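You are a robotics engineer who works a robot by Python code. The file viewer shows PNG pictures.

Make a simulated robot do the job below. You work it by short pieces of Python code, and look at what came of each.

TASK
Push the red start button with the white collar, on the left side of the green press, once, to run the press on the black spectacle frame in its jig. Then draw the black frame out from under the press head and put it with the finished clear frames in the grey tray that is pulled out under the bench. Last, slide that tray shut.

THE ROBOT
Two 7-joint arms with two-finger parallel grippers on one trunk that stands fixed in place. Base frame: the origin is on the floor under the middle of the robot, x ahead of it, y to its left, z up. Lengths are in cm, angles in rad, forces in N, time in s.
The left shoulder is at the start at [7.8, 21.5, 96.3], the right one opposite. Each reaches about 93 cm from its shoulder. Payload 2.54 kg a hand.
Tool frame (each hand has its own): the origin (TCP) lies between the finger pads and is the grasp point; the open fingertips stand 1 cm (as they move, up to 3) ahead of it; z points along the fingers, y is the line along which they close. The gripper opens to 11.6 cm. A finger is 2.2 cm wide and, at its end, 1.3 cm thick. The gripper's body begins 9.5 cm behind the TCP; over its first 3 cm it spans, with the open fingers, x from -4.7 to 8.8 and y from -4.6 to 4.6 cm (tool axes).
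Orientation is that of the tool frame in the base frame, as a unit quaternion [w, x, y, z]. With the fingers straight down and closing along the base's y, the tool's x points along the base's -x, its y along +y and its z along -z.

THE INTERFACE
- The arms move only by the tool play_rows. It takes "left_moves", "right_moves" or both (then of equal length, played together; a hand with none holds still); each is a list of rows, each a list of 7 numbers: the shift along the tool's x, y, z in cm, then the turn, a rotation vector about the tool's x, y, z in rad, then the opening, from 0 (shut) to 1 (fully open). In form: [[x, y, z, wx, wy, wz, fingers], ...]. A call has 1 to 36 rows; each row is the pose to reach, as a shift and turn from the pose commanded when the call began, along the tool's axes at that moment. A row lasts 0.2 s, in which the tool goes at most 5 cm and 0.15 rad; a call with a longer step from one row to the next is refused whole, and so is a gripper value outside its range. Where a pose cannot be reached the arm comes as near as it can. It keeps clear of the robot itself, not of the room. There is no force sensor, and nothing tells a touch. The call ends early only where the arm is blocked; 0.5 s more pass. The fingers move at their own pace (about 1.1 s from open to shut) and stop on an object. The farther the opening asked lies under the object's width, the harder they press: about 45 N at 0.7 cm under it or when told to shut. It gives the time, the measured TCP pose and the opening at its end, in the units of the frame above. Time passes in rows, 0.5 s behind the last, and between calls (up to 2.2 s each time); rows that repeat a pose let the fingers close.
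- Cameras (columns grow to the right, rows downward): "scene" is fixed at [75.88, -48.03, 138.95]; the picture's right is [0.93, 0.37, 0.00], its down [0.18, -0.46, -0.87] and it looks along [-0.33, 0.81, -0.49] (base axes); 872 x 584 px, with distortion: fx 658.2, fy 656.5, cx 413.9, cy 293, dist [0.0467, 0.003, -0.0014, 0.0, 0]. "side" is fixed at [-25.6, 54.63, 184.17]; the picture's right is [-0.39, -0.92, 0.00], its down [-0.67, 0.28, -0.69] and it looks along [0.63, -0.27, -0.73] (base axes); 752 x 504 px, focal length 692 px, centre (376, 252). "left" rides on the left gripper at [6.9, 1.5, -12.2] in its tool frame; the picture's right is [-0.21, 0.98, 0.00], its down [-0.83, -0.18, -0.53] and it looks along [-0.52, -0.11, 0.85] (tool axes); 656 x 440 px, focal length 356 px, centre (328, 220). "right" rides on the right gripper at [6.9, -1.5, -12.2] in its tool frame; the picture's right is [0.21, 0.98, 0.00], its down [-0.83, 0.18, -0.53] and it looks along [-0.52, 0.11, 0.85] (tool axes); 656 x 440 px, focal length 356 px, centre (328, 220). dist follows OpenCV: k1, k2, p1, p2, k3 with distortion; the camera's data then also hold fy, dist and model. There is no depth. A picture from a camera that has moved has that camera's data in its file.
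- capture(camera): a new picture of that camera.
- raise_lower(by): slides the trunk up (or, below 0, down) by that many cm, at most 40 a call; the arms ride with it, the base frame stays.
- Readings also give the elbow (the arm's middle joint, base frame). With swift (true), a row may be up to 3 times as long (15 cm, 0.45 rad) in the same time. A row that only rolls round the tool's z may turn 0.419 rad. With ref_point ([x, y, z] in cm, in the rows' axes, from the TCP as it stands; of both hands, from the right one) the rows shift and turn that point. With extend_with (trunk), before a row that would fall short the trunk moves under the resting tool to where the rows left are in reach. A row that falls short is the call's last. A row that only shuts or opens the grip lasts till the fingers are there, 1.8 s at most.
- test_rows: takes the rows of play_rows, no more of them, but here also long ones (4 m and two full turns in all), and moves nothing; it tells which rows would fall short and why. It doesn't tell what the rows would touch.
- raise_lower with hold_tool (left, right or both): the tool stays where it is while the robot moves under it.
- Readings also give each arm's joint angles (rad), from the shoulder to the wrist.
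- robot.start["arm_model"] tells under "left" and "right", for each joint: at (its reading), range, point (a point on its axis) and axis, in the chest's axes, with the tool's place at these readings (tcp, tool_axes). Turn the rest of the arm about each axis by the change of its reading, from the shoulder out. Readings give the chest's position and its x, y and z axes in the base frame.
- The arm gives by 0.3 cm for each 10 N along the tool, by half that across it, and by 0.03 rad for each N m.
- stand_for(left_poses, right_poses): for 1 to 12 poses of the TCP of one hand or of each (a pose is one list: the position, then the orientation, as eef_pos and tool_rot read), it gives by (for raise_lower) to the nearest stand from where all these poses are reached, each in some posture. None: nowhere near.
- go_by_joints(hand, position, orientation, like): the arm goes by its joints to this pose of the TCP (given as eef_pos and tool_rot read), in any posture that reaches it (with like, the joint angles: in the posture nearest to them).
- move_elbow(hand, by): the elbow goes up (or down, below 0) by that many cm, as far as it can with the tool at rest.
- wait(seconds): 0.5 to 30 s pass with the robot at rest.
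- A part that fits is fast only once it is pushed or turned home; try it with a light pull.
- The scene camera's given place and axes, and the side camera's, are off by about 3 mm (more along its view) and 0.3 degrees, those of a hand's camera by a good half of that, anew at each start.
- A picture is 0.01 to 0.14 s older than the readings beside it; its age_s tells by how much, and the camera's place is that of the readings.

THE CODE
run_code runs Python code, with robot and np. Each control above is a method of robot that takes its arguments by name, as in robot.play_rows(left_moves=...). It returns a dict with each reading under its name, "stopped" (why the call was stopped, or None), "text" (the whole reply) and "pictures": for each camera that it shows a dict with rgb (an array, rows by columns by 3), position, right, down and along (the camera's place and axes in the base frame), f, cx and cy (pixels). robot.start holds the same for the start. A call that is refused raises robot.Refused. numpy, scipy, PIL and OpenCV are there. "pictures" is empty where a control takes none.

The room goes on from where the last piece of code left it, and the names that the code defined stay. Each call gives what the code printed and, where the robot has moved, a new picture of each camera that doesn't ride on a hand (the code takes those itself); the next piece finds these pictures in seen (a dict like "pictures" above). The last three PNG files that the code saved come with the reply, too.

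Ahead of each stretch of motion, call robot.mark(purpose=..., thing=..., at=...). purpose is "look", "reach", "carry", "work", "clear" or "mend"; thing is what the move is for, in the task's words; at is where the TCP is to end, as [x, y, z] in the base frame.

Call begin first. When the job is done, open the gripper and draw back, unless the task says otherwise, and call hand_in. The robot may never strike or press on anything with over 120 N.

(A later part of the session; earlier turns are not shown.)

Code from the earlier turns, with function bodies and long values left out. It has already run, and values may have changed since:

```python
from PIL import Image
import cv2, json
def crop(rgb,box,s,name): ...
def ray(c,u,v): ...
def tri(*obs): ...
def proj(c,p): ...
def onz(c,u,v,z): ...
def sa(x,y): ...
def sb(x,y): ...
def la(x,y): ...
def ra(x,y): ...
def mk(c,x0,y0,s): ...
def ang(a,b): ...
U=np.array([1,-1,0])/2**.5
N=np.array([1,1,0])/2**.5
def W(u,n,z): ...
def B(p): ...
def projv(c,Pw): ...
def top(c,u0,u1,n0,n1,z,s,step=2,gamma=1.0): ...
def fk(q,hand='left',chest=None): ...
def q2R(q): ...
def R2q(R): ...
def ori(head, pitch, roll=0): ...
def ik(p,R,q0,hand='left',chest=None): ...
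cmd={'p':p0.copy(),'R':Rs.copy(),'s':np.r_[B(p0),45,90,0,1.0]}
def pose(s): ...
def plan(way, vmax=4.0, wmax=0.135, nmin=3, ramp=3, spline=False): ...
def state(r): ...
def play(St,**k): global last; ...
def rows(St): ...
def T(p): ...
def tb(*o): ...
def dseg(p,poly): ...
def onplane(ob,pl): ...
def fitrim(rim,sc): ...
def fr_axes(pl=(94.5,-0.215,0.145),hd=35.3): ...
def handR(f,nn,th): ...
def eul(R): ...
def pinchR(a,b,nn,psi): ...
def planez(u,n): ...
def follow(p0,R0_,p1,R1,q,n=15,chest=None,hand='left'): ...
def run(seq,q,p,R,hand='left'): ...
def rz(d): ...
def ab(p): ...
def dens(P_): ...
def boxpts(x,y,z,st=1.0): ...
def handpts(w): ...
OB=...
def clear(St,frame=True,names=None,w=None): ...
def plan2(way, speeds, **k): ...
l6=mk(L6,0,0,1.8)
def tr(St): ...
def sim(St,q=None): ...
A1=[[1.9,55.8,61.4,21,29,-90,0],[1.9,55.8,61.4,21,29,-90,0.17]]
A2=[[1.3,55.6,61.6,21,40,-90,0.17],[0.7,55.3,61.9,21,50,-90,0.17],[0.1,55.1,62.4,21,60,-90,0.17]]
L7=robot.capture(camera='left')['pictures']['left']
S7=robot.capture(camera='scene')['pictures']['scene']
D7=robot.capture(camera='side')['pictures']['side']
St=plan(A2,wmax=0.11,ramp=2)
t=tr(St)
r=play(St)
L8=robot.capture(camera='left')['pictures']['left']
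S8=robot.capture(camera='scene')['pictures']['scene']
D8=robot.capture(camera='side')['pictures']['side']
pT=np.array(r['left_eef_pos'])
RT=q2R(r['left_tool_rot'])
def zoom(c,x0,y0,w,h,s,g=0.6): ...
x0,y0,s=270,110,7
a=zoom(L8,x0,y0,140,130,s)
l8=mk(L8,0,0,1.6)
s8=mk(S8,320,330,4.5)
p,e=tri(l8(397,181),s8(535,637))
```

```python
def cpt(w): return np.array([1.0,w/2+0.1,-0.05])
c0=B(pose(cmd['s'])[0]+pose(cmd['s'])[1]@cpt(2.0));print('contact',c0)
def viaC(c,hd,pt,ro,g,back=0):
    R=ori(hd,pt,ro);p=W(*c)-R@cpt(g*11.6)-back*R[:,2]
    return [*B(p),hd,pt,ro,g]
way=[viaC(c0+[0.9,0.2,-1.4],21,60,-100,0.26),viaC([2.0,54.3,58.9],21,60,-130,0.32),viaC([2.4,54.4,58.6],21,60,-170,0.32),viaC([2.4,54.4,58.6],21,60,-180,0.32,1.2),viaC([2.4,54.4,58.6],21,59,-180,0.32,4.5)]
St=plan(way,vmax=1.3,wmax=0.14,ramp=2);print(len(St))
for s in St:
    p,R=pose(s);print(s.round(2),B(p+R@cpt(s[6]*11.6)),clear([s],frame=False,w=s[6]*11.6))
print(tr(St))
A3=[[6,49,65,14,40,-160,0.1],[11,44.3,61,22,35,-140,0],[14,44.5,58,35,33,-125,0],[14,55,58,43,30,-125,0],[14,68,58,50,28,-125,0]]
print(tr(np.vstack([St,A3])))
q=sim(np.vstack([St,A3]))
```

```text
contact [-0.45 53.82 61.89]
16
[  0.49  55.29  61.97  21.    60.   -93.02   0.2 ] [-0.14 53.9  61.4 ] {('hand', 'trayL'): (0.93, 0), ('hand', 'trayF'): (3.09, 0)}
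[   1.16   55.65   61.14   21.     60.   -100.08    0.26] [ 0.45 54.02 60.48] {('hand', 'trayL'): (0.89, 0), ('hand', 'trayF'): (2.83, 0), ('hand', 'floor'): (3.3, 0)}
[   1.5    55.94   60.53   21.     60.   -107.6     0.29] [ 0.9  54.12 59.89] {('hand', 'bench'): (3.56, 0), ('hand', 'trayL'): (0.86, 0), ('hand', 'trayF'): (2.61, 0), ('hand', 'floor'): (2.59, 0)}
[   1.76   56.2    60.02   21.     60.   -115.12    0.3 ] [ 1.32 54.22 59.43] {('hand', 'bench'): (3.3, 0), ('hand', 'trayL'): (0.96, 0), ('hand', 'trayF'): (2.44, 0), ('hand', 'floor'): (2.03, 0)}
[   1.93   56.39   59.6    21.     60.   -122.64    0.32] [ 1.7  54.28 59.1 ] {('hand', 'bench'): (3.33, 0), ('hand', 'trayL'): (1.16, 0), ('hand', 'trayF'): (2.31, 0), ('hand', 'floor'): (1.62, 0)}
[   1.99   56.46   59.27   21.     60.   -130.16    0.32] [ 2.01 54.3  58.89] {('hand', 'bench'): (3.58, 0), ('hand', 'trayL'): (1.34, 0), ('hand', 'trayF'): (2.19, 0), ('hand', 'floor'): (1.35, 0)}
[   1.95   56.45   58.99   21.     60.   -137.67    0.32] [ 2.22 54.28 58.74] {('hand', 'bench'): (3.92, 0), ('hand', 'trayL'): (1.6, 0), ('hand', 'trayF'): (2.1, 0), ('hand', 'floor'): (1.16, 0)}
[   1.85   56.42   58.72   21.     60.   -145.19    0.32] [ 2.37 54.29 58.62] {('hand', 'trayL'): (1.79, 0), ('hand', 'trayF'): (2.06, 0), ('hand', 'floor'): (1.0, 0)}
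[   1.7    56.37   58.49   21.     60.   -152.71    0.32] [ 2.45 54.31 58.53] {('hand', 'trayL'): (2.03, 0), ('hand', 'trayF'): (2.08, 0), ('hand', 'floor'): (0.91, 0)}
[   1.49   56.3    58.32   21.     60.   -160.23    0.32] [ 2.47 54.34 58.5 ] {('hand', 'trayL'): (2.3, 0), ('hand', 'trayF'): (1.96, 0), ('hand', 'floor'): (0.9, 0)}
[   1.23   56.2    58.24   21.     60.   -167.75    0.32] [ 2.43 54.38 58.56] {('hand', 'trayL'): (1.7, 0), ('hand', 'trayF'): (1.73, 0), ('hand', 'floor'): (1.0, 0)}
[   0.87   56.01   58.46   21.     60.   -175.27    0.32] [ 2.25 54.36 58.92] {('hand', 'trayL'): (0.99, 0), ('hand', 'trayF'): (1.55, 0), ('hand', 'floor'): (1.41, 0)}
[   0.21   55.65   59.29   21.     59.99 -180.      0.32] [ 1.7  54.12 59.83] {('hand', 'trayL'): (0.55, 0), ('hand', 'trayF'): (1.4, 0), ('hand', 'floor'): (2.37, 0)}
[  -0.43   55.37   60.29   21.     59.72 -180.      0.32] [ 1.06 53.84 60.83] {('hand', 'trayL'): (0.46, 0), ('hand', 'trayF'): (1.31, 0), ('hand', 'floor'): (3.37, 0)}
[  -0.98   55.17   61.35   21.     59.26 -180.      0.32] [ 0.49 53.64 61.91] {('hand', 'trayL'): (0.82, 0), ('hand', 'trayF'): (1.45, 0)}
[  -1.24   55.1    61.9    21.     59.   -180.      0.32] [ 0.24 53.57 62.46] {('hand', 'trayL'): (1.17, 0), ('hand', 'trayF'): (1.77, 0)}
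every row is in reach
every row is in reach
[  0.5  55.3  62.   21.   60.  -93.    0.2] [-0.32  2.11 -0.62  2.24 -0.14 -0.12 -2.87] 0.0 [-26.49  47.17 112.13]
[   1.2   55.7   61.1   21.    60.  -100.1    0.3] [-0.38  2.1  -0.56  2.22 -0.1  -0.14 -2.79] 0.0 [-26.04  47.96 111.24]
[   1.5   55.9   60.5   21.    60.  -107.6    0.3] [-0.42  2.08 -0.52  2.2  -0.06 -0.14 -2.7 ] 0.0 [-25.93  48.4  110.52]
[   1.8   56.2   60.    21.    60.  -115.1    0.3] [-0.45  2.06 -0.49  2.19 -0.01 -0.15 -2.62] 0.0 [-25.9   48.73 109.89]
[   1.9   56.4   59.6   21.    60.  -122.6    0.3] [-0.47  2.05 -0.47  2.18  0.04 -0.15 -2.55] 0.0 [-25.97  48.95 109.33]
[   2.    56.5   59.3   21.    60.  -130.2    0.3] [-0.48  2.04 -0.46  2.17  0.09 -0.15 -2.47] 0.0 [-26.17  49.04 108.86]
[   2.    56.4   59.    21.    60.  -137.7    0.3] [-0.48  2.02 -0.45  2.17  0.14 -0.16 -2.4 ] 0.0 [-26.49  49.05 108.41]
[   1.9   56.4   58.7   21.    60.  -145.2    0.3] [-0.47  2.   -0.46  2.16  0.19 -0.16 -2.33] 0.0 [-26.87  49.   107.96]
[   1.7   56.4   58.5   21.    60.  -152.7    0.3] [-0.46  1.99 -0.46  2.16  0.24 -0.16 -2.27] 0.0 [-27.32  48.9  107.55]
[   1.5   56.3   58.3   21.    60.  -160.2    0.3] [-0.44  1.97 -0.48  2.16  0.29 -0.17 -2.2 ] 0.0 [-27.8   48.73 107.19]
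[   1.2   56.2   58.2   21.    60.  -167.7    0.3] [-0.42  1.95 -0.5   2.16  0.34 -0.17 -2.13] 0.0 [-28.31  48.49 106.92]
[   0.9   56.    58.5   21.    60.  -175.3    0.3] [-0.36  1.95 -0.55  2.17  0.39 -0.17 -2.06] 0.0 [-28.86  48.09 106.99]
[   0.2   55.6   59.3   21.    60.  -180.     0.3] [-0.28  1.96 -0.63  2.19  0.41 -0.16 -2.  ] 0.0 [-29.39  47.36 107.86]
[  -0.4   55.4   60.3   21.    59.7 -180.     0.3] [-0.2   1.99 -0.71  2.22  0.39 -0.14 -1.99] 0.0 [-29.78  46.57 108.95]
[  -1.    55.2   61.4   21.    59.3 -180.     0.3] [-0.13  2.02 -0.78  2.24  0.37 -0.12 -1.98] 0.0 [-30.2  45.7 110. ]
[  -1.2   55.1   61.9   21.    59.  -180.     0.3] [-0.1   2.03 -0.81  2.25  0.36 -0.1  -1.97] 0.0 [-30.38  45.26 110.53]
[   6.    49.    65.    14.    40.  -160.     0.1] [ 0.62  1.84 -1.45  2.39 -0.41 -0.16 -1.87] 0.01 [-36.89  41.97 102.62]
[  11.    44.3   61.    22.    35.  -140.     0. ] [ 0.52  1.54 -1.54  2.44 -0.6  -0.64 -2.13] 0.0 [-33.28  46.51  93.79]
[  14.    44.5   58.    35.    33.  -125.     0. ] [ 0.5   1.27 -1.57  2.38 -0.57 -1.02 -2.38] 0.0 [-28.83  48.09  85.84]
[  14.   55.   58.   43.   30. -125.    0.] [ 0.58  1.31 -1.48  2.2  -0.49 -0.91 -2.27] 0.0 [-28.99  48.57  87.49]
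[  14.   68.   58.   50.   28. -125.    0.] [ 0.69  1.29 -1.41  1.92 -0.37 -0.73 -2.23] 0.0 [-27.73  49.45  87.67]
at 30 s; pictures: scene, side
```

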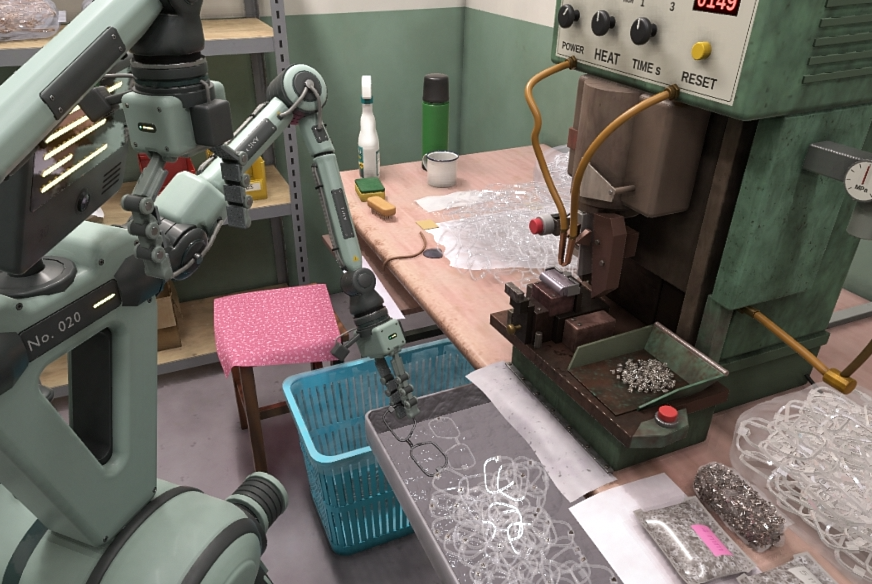

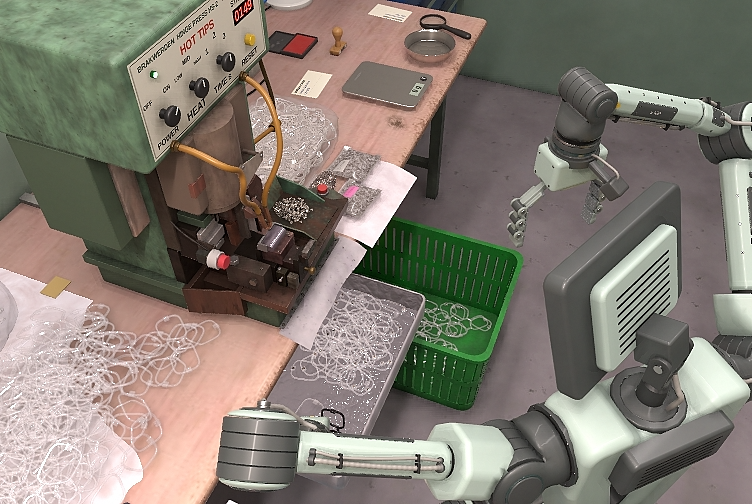

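```python
way=[viaC(c0+[1.1,0.6,-1.3],21,60,-100,0.28),viaC([2.6,55.2,59.0],21,61,-130,0.30),viaC([3.0,55.4,58.7],21,62,-170,0.28),viaC([3.0,55.4,58.7],21,62,-180,0.28,1.2),viaC([3.0,55.4,58.7],21,60,-180,0.28,4.8)]
St=plan(way,vmax=1.3,wmax=0.135,ramp=2);print(len(St),clear(St,frame=False,w=3.4))
t=tr(St);print(t);assert 'every row' in t
robot.mark(purpose='mend',thing='black spectacle frame, caught on a finger pad',at=[float(x) for x in W(*way[-1][:3])])
r=play(St)
L9=robot.capture(camera='left')['pictures']['left']
S9=robot.capture(camera='scene')['pictures']['scene']
crop(L9['rgb'],(0,0,656,440),1.6,'a.png')
crop(S9['rgb'],(320,330,540,520),4.5,'b.png')
```

```text
16 {('hand', 'trayL'): (0.55, 0), ('hand', 'trayF'): (2.28, 13), ('hand', 'bench'): (2.49, 4), ('hand', 'floor'): (1.04, 9)}
every row is in reach
t 33.2 stopped None B [-0.44 55.97 62.31] err [0.2  0.12 0.  ] rot err [ 0.006 -0.001 -0.002] w 3.25 q [-0.192, 2.08, -0.703, 2.236, 0.417, -0.094, -1.953] elbow [-28.63  46.03 111.56] trunk [-20.0, 8.9]
at 33 s; pictures: scene, side, a.png, b.png
```

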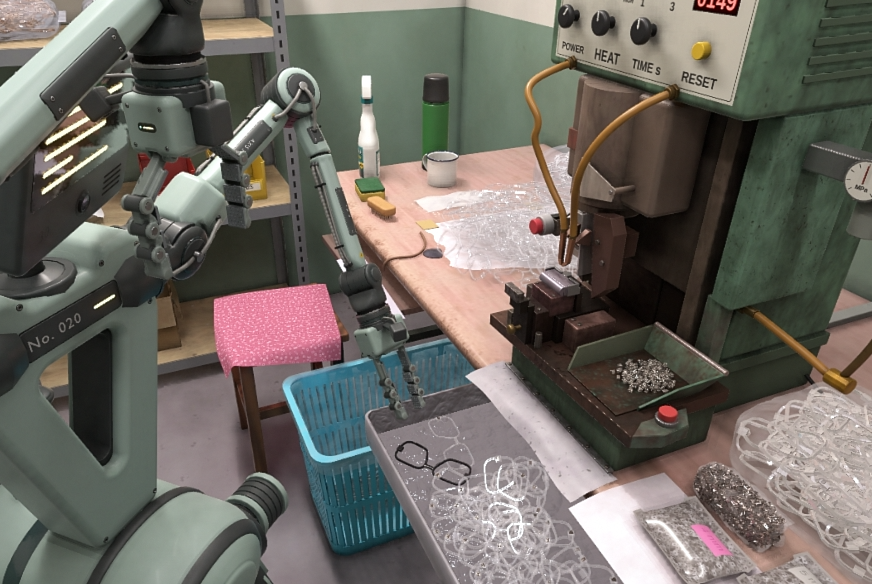

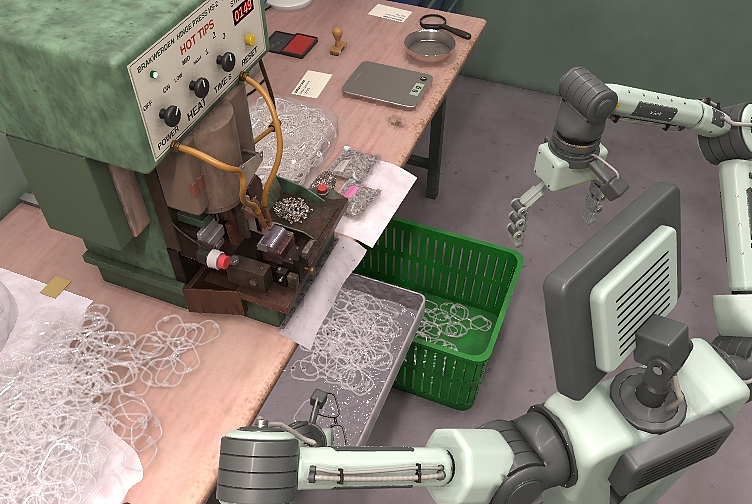

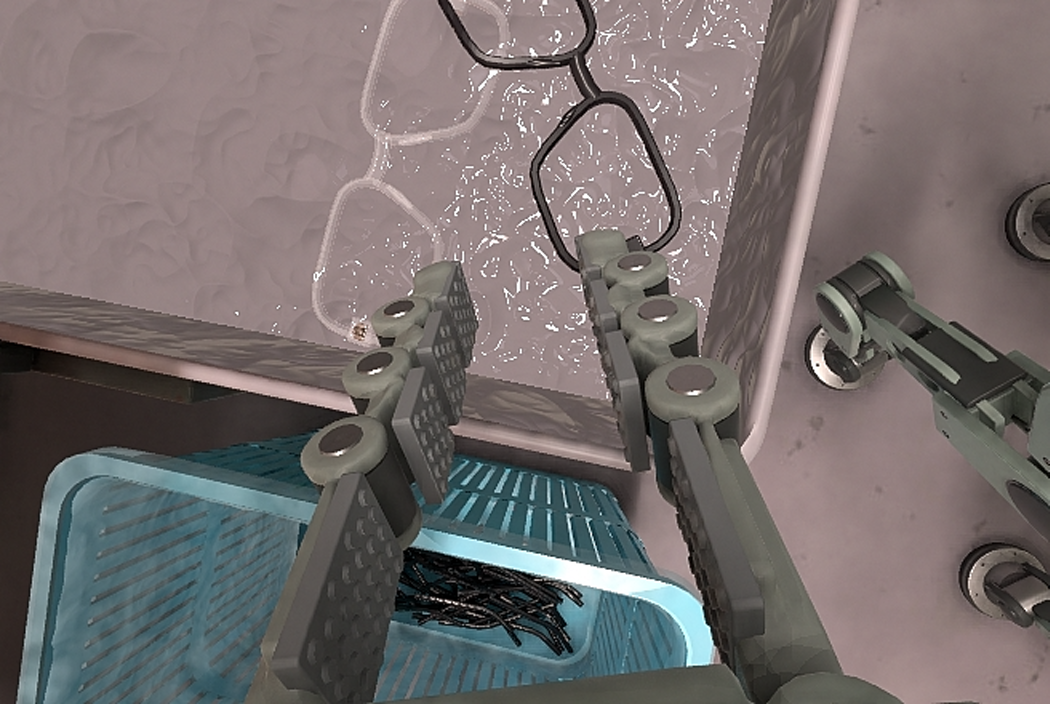

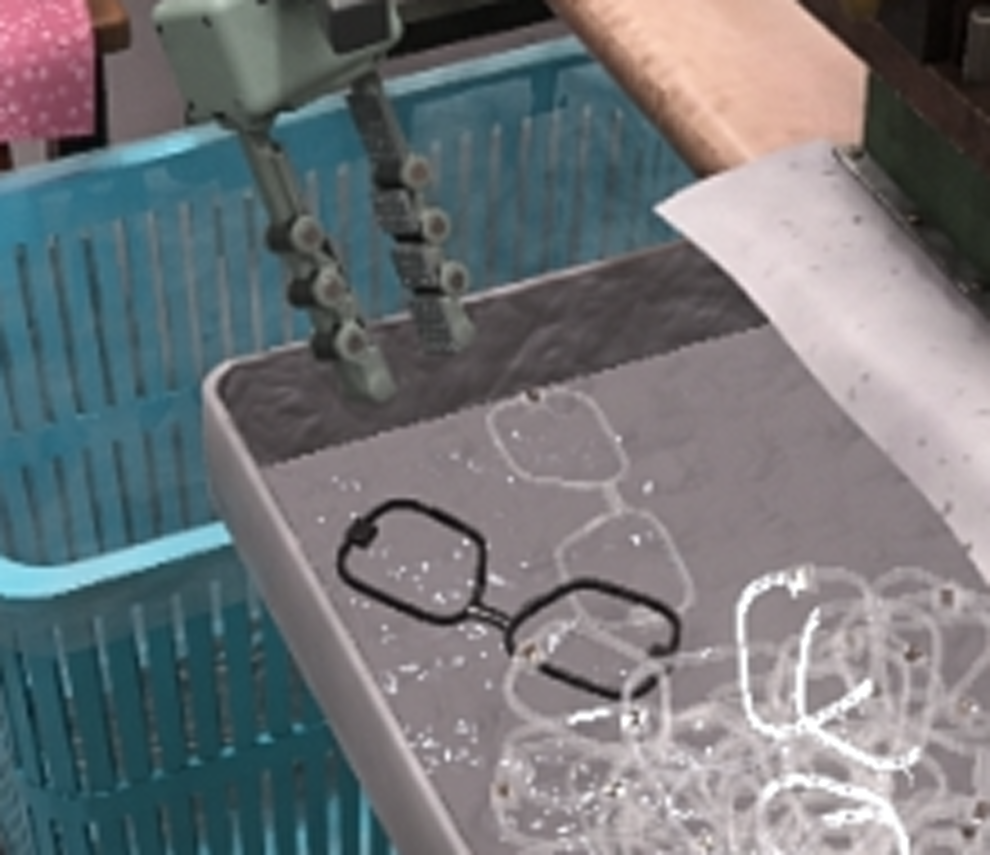

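```python
pT=np.array(r['left_eef_pos']);RT=q2R(r['left_tool_rot']);qn=np.array(r['left_joint angles'])
Image.fromarray(zoom(L8,0,200,200,200,5,0.45)).save('a.png')
Image.fromarray(zoom(L9,0,170,260,130,4,0.5)).save('b.png')
Image.fromarray(zoom(L7,90,70,330,370,2.8,0.5)).save('c.png')
def onu(ob,u):
    o,d=ray(*ob);return B(o+d*(u-o@U)/(d@U))
l9=mk(L9,0,0,1.6);l7=mk(L7,0,0,1.6)
print('right rail end',onu(l8(205,490),45),'rear post',onu(l8(178,495),45),onu(l8(50,585),45))
print('front post top',tb(l6(249,215),l7(173,205)),'rear post top',tb(l6(368,447),l7(295,408)))
print('left rail front',tb(l9(190,402),l7(831,570)))
```

```text
right rail end [ 45.   110.34  53.49] rear post [ 45.   107.8   56.35] [ 45.   106.29  70.05]
front post top (array([46.85, 75.27, 71.7 ]), [0.03, 0.03]) rear post top (array([ 47.09, 108.12,  71.95]), [0.25, 0.25])
left rail front (array([-6.31, 71.74, 51.2 ]), [0.91, 0.91])
at 33 s; pictures: a.png, b.png, c.png
```

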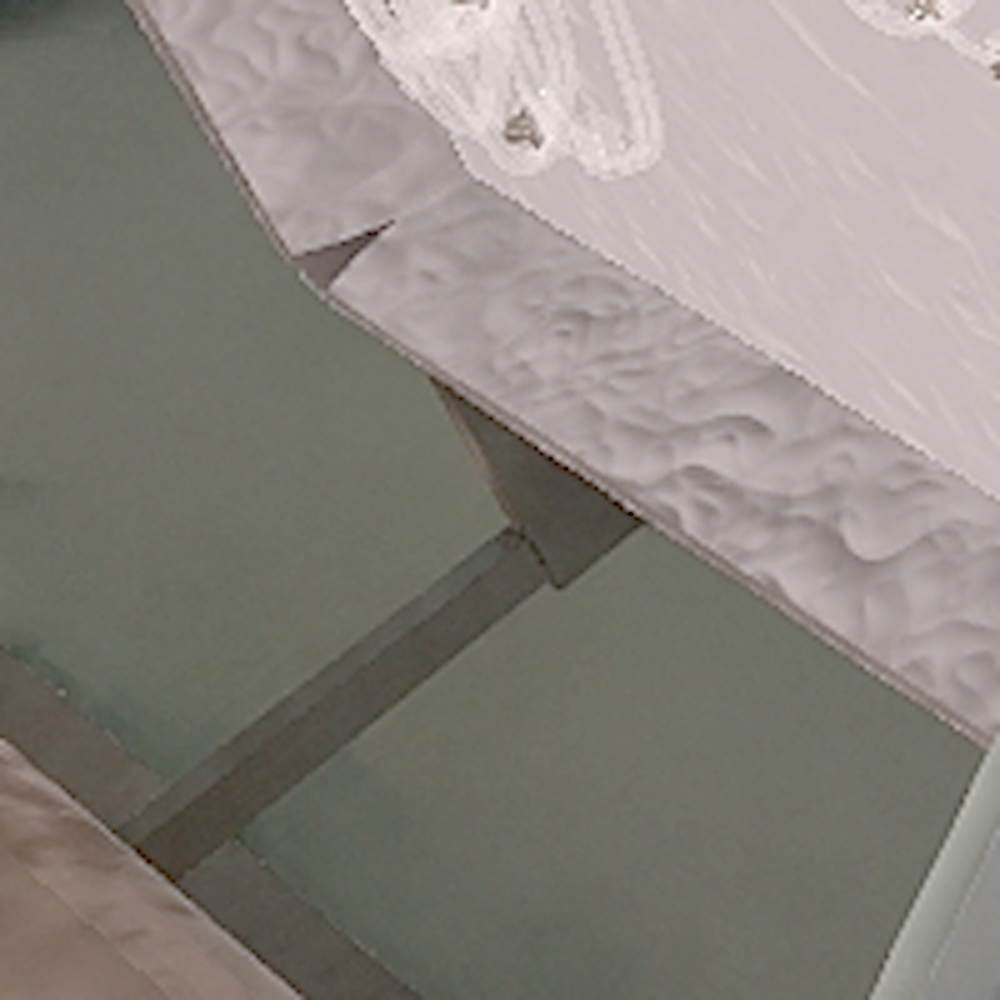

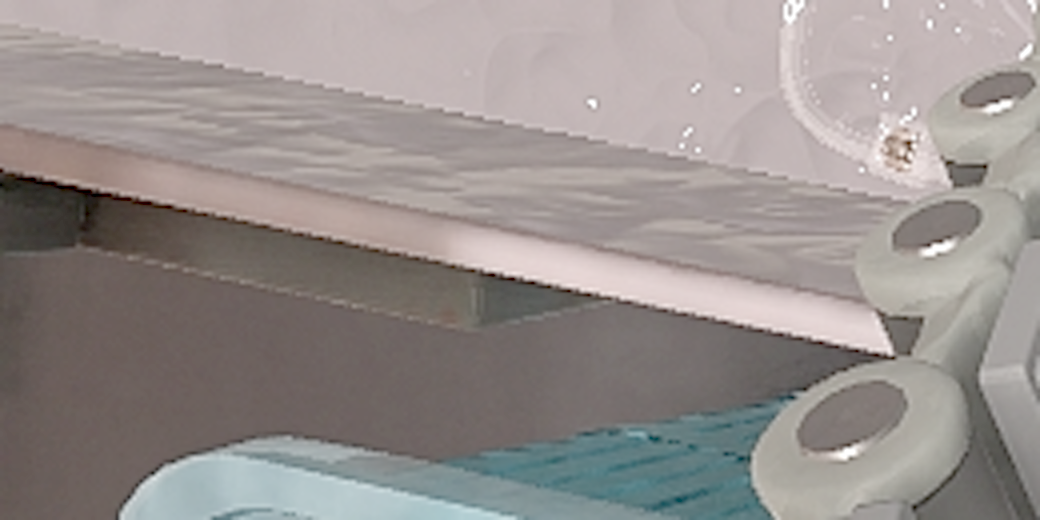

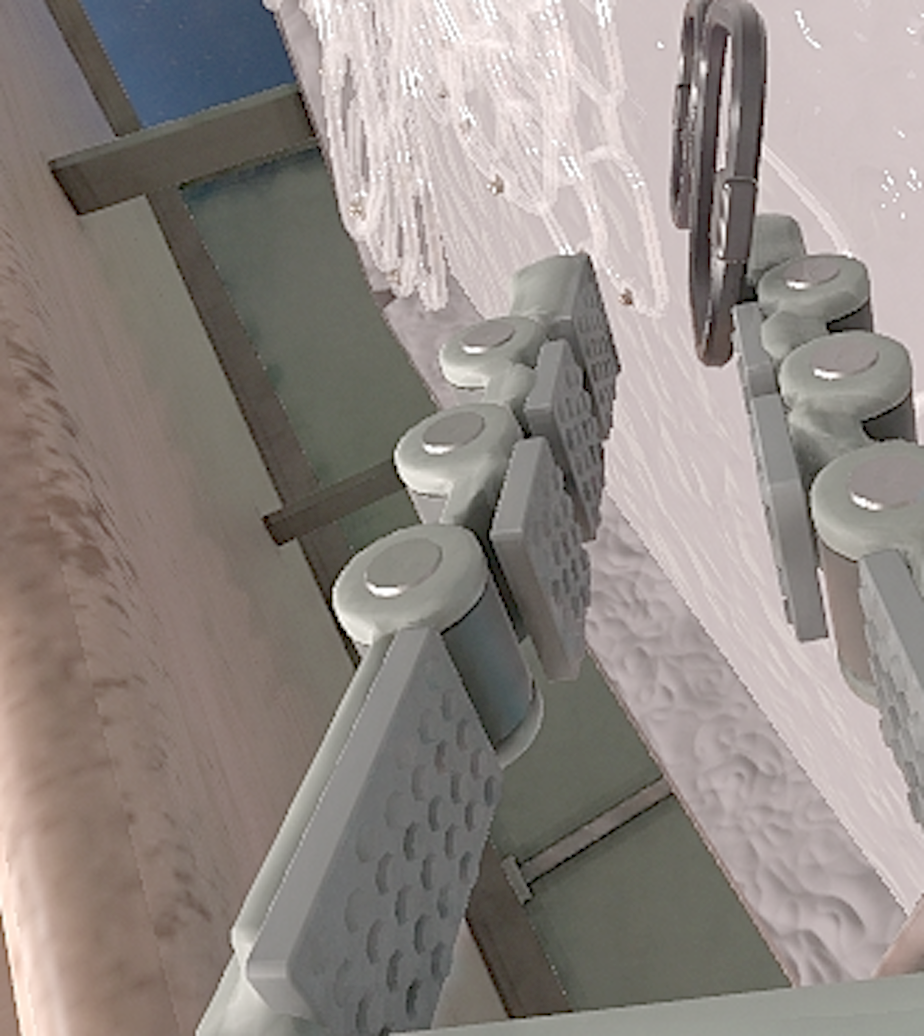

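```python
print('front rim outer',B(onz(*l9(858,3),58.8)),B(onz(*l9(766,425),58.8)),'floor edge',B(onz(*l9(771,3),54.2)),B(onz(*l9(702,350),54.2)))
def lead(s):
    p,R=pose(np.array(s,float));Q=handpts(0)@R.T+p;Q=np.c_[Q@U,Q@N,Q[:,2]]
    m=(Q[:,2]>53.8)&(Q[:,2]<59.2);i=np.argmax(np.where(m,Q[:,1],-1e9));return (Q[i]-[0,s[1],0]).round(2),round(Q[:,1].max()-s[1],2)
for hd,pt,ro in ((40,30,-125),(48,28,-125),(48,28,-140),(55,26,-130)):
    way=[[2.5,53,64.2,17,50,-175,0.2],[7.5,47.5,64,15,37,-160,0.05],[13,44.2,60.8,hd-16,pt+2,(ro-150)/2,0],[16,44.3,57.9,hd,pt,ro,0],[16,55,57.9,hd+3,pt,ro,0],[16,68,57.9,hd+6,pt,ro,0]]
    St=plan(way,vmax=3.5,wmax=0.13,ramp=2)
    i=int(np.argmin(np.abs(St[:,:3]-way[3][:3]).sum(1)))
    print(hd,pt,ro,len(St),tr(St),lead(way[3]),lead(way[-1]))
    print(clear(St[:i+1],frame=False),{k:v for k,v in clear(St[i+1:],frame=False).items() if k[1] in('bench','paper','board')})
```

```text
front rim outer [10.35 48.47 58.8 ] [-2.06 48.48 58.8 ] floor edge [12.68 49.94 54.2 ] [-0.25 49.84 54.2 ]
40 30 -125 18 every row is in reach (array([16.77,  2.79, 57.03]), np.float64(2.79)) (array([16.47,  2.86, 57.03]), np.float64(2.86))
{('hand', 'trayL'): (2.87, 0), ('hand', 'trayF'): (1.15, 9), ('hand', 'pile'): (2.85, 9), ('hand', 'floor'): (3.65, 9)} {('hand', 'paper'): (2.92, 7), ('hand', 'bench'): (1.78, 7)}
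48 28 -125 18 every row is in reach (array([16.39,  2.89, 57.11]), np.float64(2.89)) (array([16.08,  2.92, 57.11]), np.float64(2.92))
{('hand', 'trayL'): (2.89, 0), ('hand', 'trayF'): (1.06, 9), ('hand', 'pile'): (2.76, 9), ('hand', 'floor'): (3.71, 9)} {('hand', 'bench'): (2.3, 7), ('hand', 'paper'): (3.7, 7)}
48 28 -140 17 every row is in reach (array([16.21,  2.78, 56.72]), np.float64(2.78)) (array([15.92,  2.78, 56.72]), np.float64(2.78))
{('hand', 'trayL'): (2.92, 0), ('hand', 'trayF'): (0.0, 9), ('hand', 'pile'): (1.51, 9), ('hand', 'floor'): (2.39, 9)} {('hand', 'paper'): (2.96, 6), ('hand', 'bench'): (1.66, 6)}
55 26 -130 18 every row is in reach (array([15.99,  2.91, 57.06]), np.float64(2.91)) (array([15.68,  2.89, 57.06]), np.float64(2.89))
{('hand', 'trayL'): (2.92, 0), ('hand', 'trayF'): (0.0, 10), ('hand', 'pile'): (1.36, 10), ('hand', 'floor'): (2.33, 10)} {('hand', 'bench'): (2.53, 6)}
at 33 s; pictures: scene, side
```

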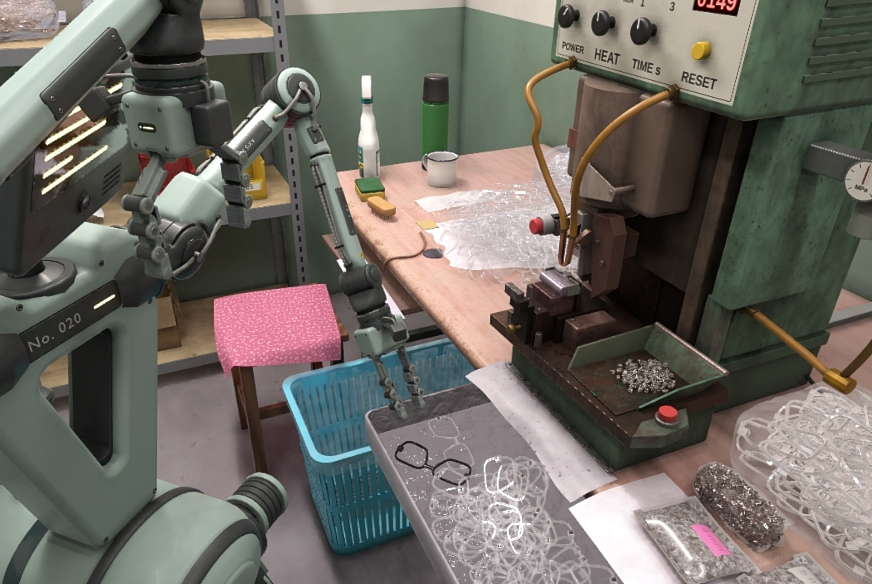

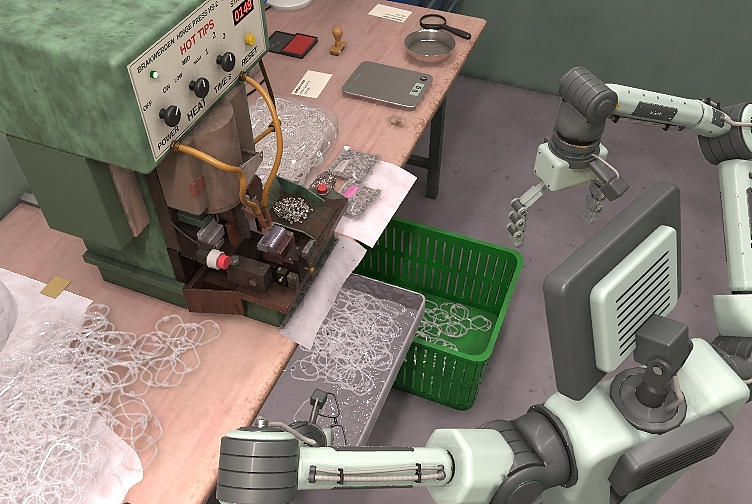

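```python
way=[[2.5,53,64.2,17,50,-175,0.2],[7.5,47.3,64,15,37,-160,0.05],[13,43.9,60.8,32,30,-138,0],[16,44.2,57.9,48,28,-125,0]]
St=plan(way,vmax=3.5,wmax=0.13,ramp=2)
print(len(St),clear(St,frame=False))
push=[[16,n,57.9,48+6*(n-44.2)/20,28,-125,0] for n in (45.0,45.8,46.7,48.0,49.8,51.8,53.8,55.8,57.8,59.7,61.3,62.5,63.4,64.1)]
t=tr(np.vstack([St,push]));print(t);assert 'every row' in t
robot.mark(purpose='reach',thing='grey tray',at=[float(x) for x in W(16,44.2,57.9)])
r=play(St)
assert r['stopped'] is None and np.linalg.norm(np.array(r['left_eef_pos'])-cmd['p'])<0.6
La=robot.capture(camera='left')['pictures']['left']
t=tr(push);print(t);assert 'every row' in t
robot.mark(purpose='work',thing='grey tray',at=[float(x) for x in W(16,66.5,57.9)])
r=play(np.array(push,float))
Lb=robot.capture(camera='left')['pictures']['left']
crop(La['rgb'],(0,0,656,440),1.5,'a.png')
crop(Lb['rgb'],(0,0,656,440),1.5,'b.png')
```

```text
11 {('hand', 'trayL'): (2.88, 0), ('hand', 'trayF'): (1.07, 10), ('hand', 'pile'): (2.77, 10), ('hand', 'floor'): (3.38, 10)}
every row is in reach
t 35.8 stopped None B [16.39 44.02 57.92] err [ 0.39 -0.18  0.02] rot err [-0.004  0.004  0.002] w 0.0 q [0.737, 1.025, -1.852, 2.334, -0.576, -1.457, -2.234] elbow [-20.8   50.01  81.11] trunk [-20.0, 8.9]

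every row is in reach
t 38.9 stopped None B [16.28 62.71 57.88] err [ 0.28 -1.39 -0.02] rot err [-0.02   0.007 -0.008] w 0.0 q [0.913, 1.213, -1.703, 2.035, -0.326, -0.983, -2.182] elbow [-24.74  51.26  87.28] trunk [-20.0, 8.9]
at 39 s; pictures: scene, side, a.png, b.png
```

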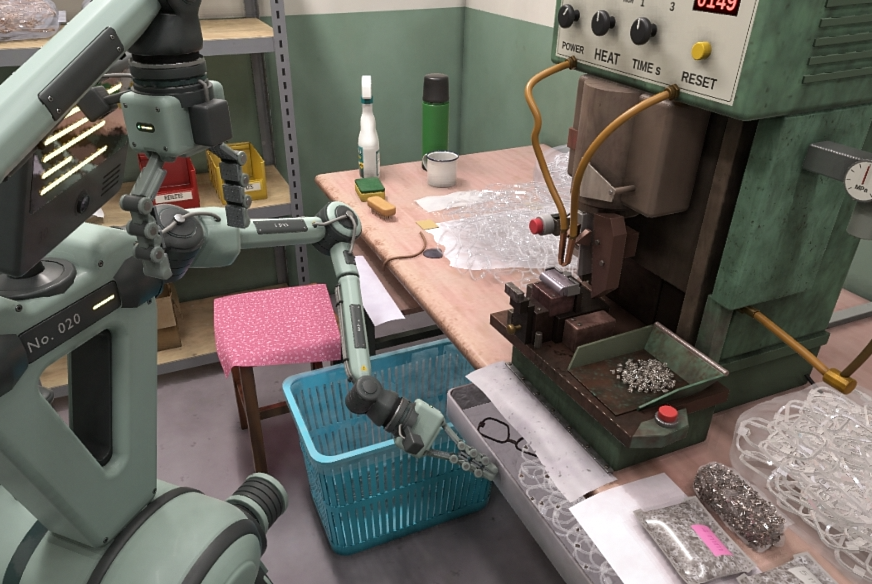

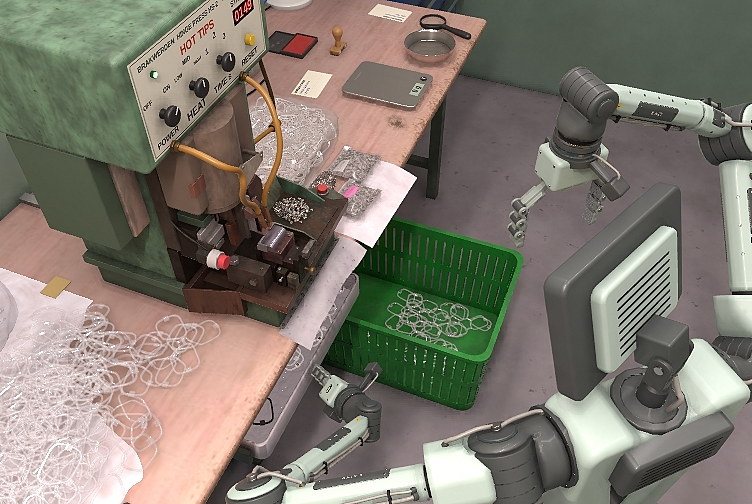

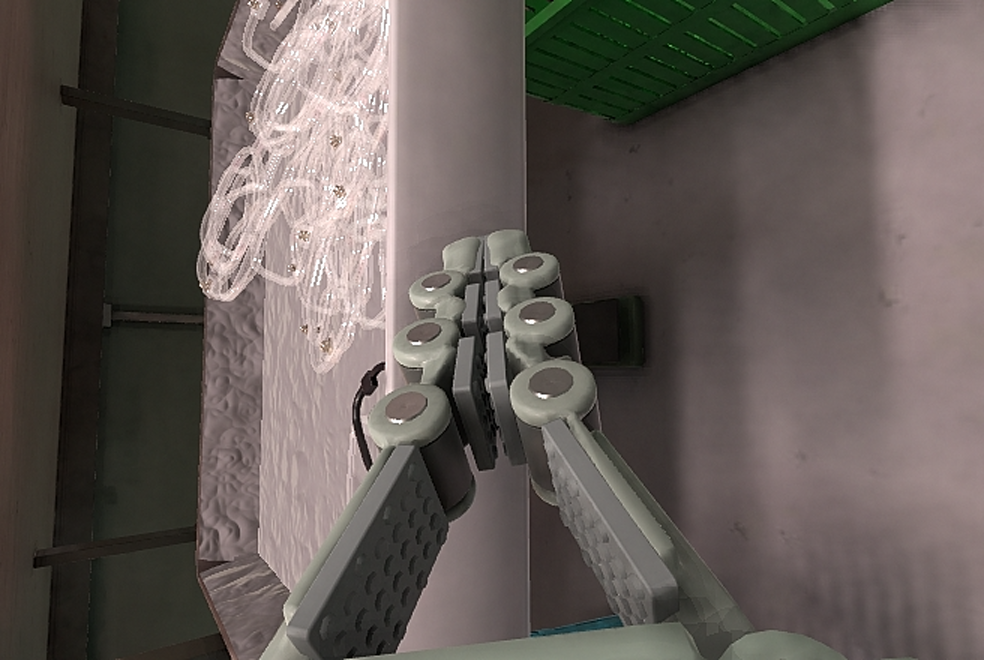

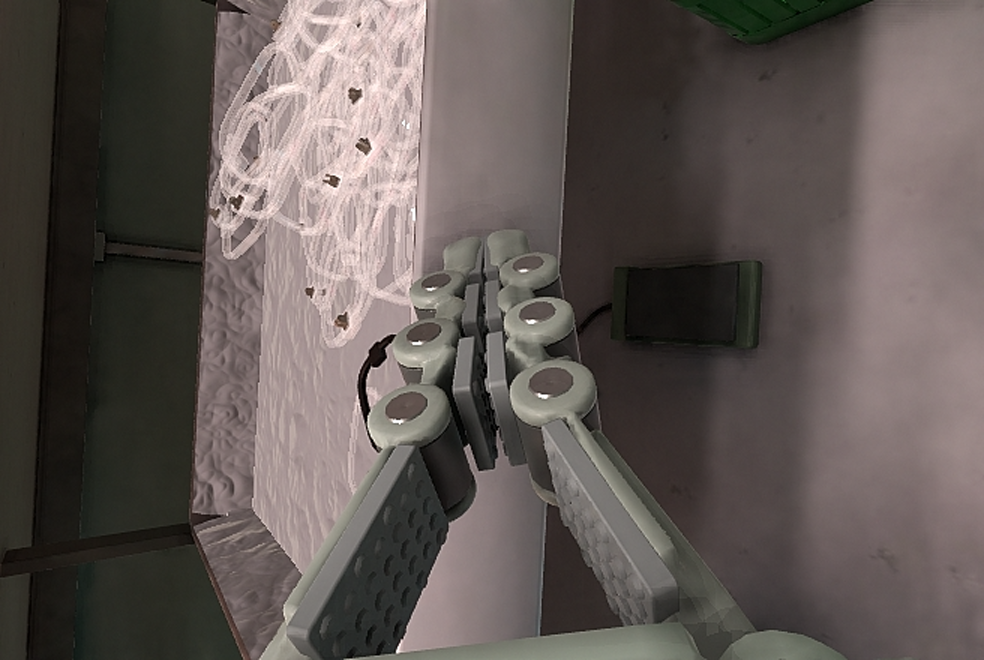

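```python
Sb=seen['scene'];Db=seen['side']
pT=np.array(r['left_eef_pos']);RT=q2R(r['left_tool_rot']);qn=np.array(r['left_joint angles'])
ims=[top(c,-12,52,56,80,58.9,15,step=4) for c in (Sb,Db)]
Image.fromarray(np.vstack(ims)).save('a.png')
lb=mk(Lb,0,0,1.5);l_a=mk(La,0,0,1.5)
print('back rim before',B(onz(*l_a(210,150),59)),B(onz(*l_a(198,520),59)))
print('back rim now',B(onz(*lb(214,50),59)),B(onz(*lb(191,500),59)))
print('front bottom before',B(onz(*l_a(525,10),53.7)),B(onz(*l_a(529,620),53.7)))
print('front bottom now',B(onz(*lb(574,10),53.7)),B(onz(*lb(541,620),53.7)))
print('front rim before',B(onz(*l_a(394,10),58.9)),B(onz(*l_a(390,370),58.9)))
print('front rim now',B(onz(*lb(428,10),58.9)),B(onz(*lb(416,260),58.9)))
print('pile hinge before/after',tb(l_a(326,345),(S9,300+0,300+0))[0] if False else '')
print('rear post L', tb(l_a(38,556),lb(2,562)))
Image.fromarray(zoom(Lb,0,280,260,160,4,0.5)).save('b.png')
Image.fromarray(zoom(Db,220,260,160,220,4.5,0.8)).save('c.png')
```

```text
back rim before [35.62 88.2  59.  ] [ 1.26 87.99 59.  ]
back rim now [ 39.34 105.85  59.  ] [ -1.25 105.65  59.  ]
front bottom before [28.29 47.43 53.7 ] [ 5.91 47.56 53.7 ]
front bottom now [26.69 64.81 53.7 ] [ 5.83 64.78 53.7 ]
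front rim before [26.42 47.83 58.9 ] [14.7  47.91 58.9 ]
front rim now [24.93 65.46 58.9 ] [17.59 65.37 58.9 ]
pile hinge before/after 
rear post L (array([ -4.31, 106.04,  71.42]), [0.14, 0.14])
at 39 s; pictures: a.png, b.png, c.png
```

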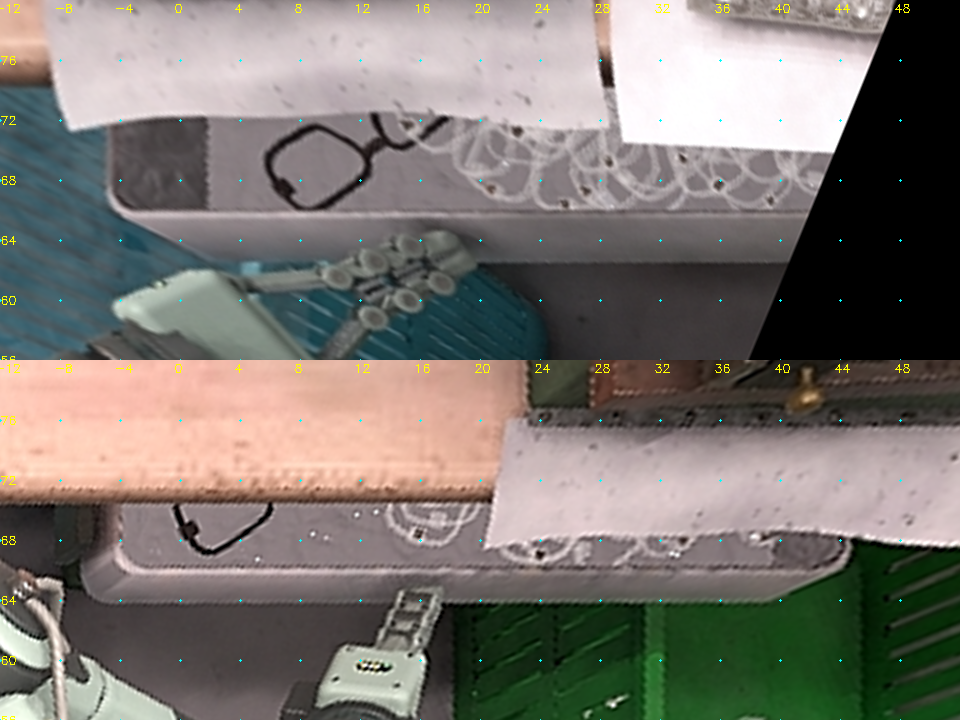

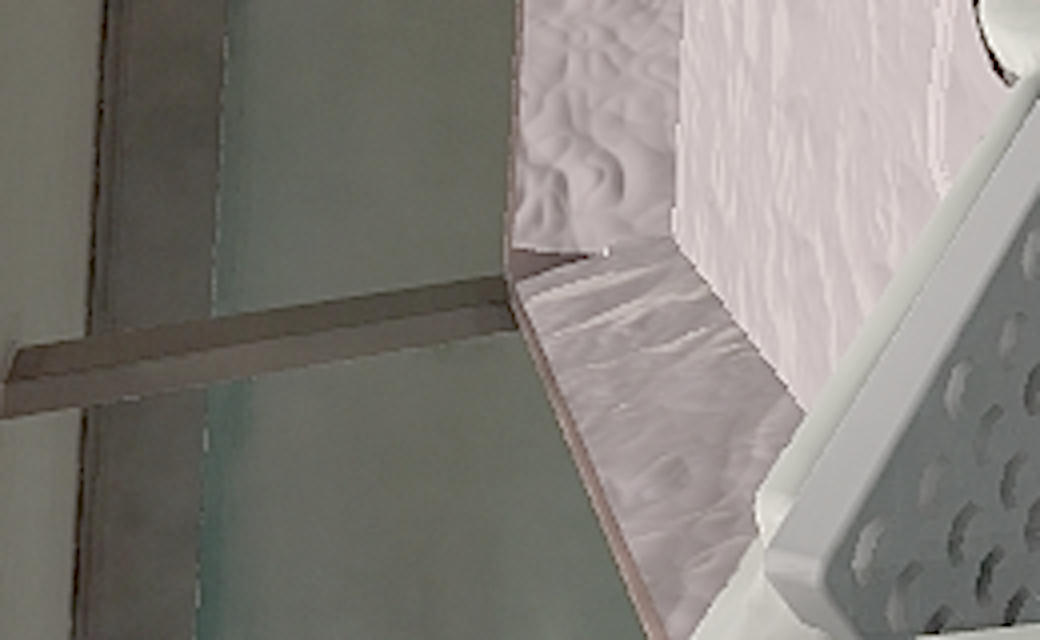

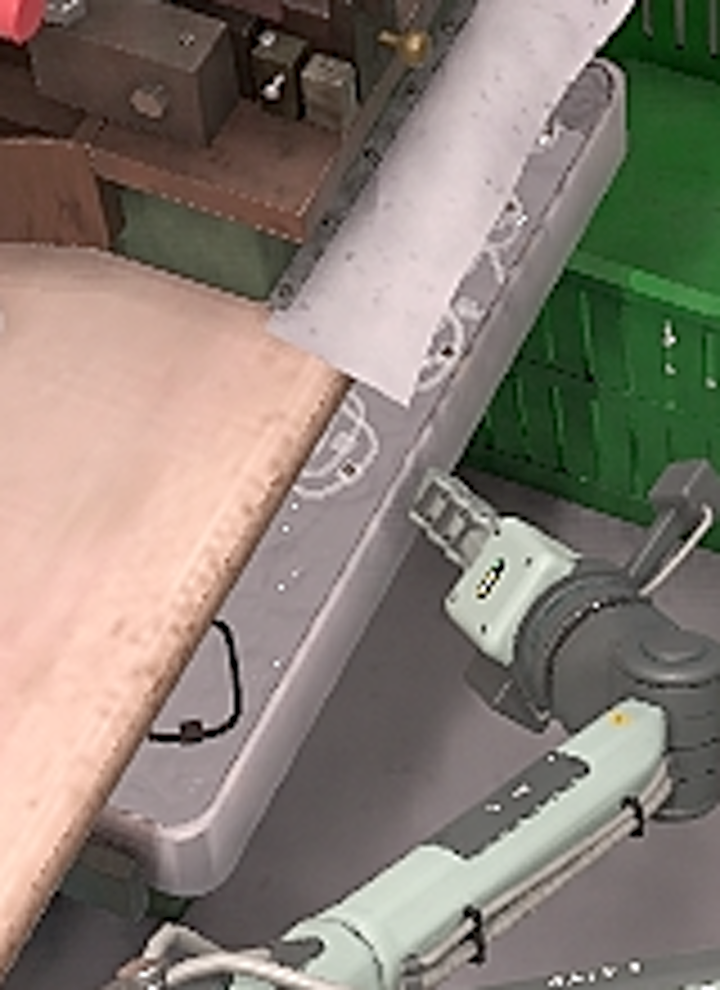

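```python
c=robot.capture(camera='left');print(c['text'][:900])
Lc=c['pictures']['left'];print(B(Lb['position']),B(Lc['position']))
print(np.abs(Lc['rgb'].astype(float)-Lb['rgb']).mean())
Image.fromarray(np.hstack([zoom(Lb,0,0,330,440,1.6,.6),zoom(Lc,0,0,330,440,1.6,.6)])).save('a.png')
```

```text
taken
[15.73 51.41 66.26] [15.73 51.41 66.26]
15.40951820029564
at 39 s; pictures: a.png
```

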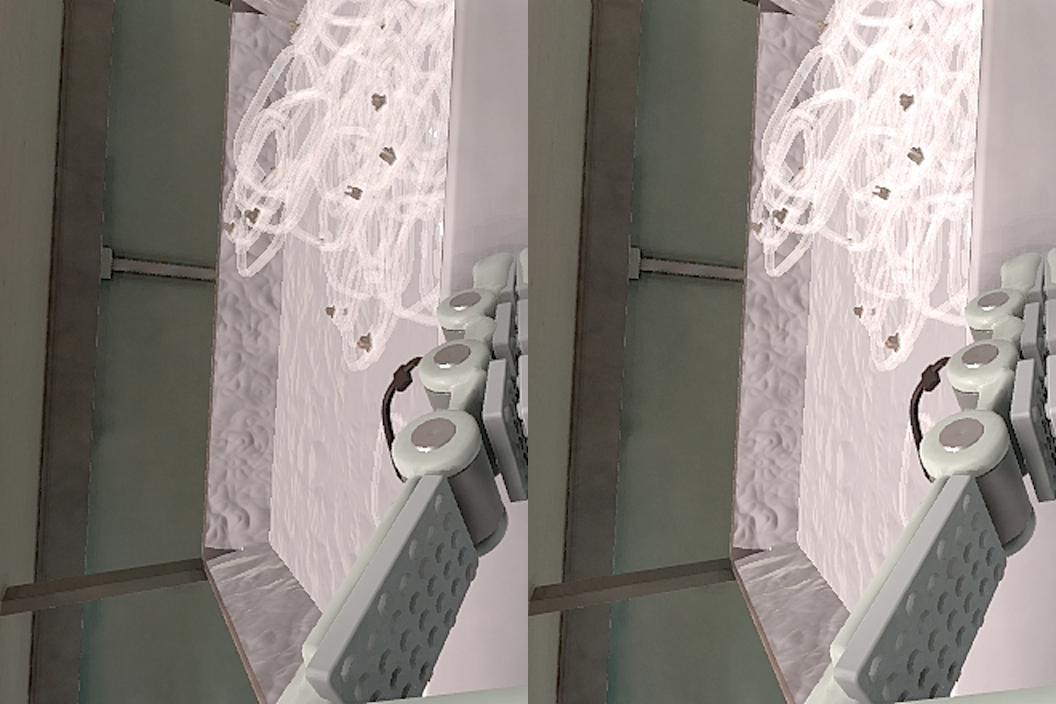

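```python
way=[[15.8,60.5,58.0,53.5,28,-125,0.0],[14,55.5,59.5,48,29,-125,0.35],[11,50,62,38,30,-125,1.0]]
St=plan(way,vmax=2.5,ramp=2)
OB['trayNow']=((-4.7,44.8),(65.5,107),(53,59.1))
print(St.round(1));print({k:v for k,v in clear(St[2:],frame=False).items() if k[1] in('bench','paper','board','trayNow')})
t=tr(St);print(t);assert 'every row' in t
robot.mark(purpose='clear',thing='grey tray',at=[float(x) for x in W(11,50,62)])
r=play(St)
Ld=robot.capture(camera='left')['pictures']['left']
Sd=robot.capture(camera='scene')['pictures']['scene']
Dd=robot.capture(camera='side')['pictures']['side']
crop(Ld['rgb'],(0,0,656,440),1.5,'a.png')
Image.fromarray(np.vstack([top(c,-12,52,56,80,58.9,15,step=4) for c in (Sd,Dd)])).save('b.png')
```

```text
[[  16.    63.    57.9   53.9   28.  -125.     0. ]
 [  15.8   60.7   58.    53.5   28.  -125.     0. ]
 [  15.3   58.5   58.4   52.1   28.2 -125.     0.1]
 [  14.5   56.5   59.1   49.5   28.8 -125.     0.3]
 [  13.6   54.6   59.8   46.7   29.2 -125.     0.4]
 [  12.6   52.7   60.6   43.5   29.5 -125.     0.6]
 [  11.6   50.9   61.5   39.9   29.8 -125.     0.9]
 [  11.    50.    62.    38.    30.  -125.     1. ]]
{('hand', 'trayNow'): (3.64, 0)}
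every row is in reach
t 41.1 stopped None B [11.09 50.   62.05] err [0.09 0.   0.05] rot err [0.003 0.004 0.002] w 11.63 q [0.833, 1.475, -1.819, 2.412, -0.595, -0.918, -2.231] elbow [-31.39  48.08  91.89] trunk [-20.0, 8.9]
at 41 s; pictures: scene, side, a.png, b.png
```

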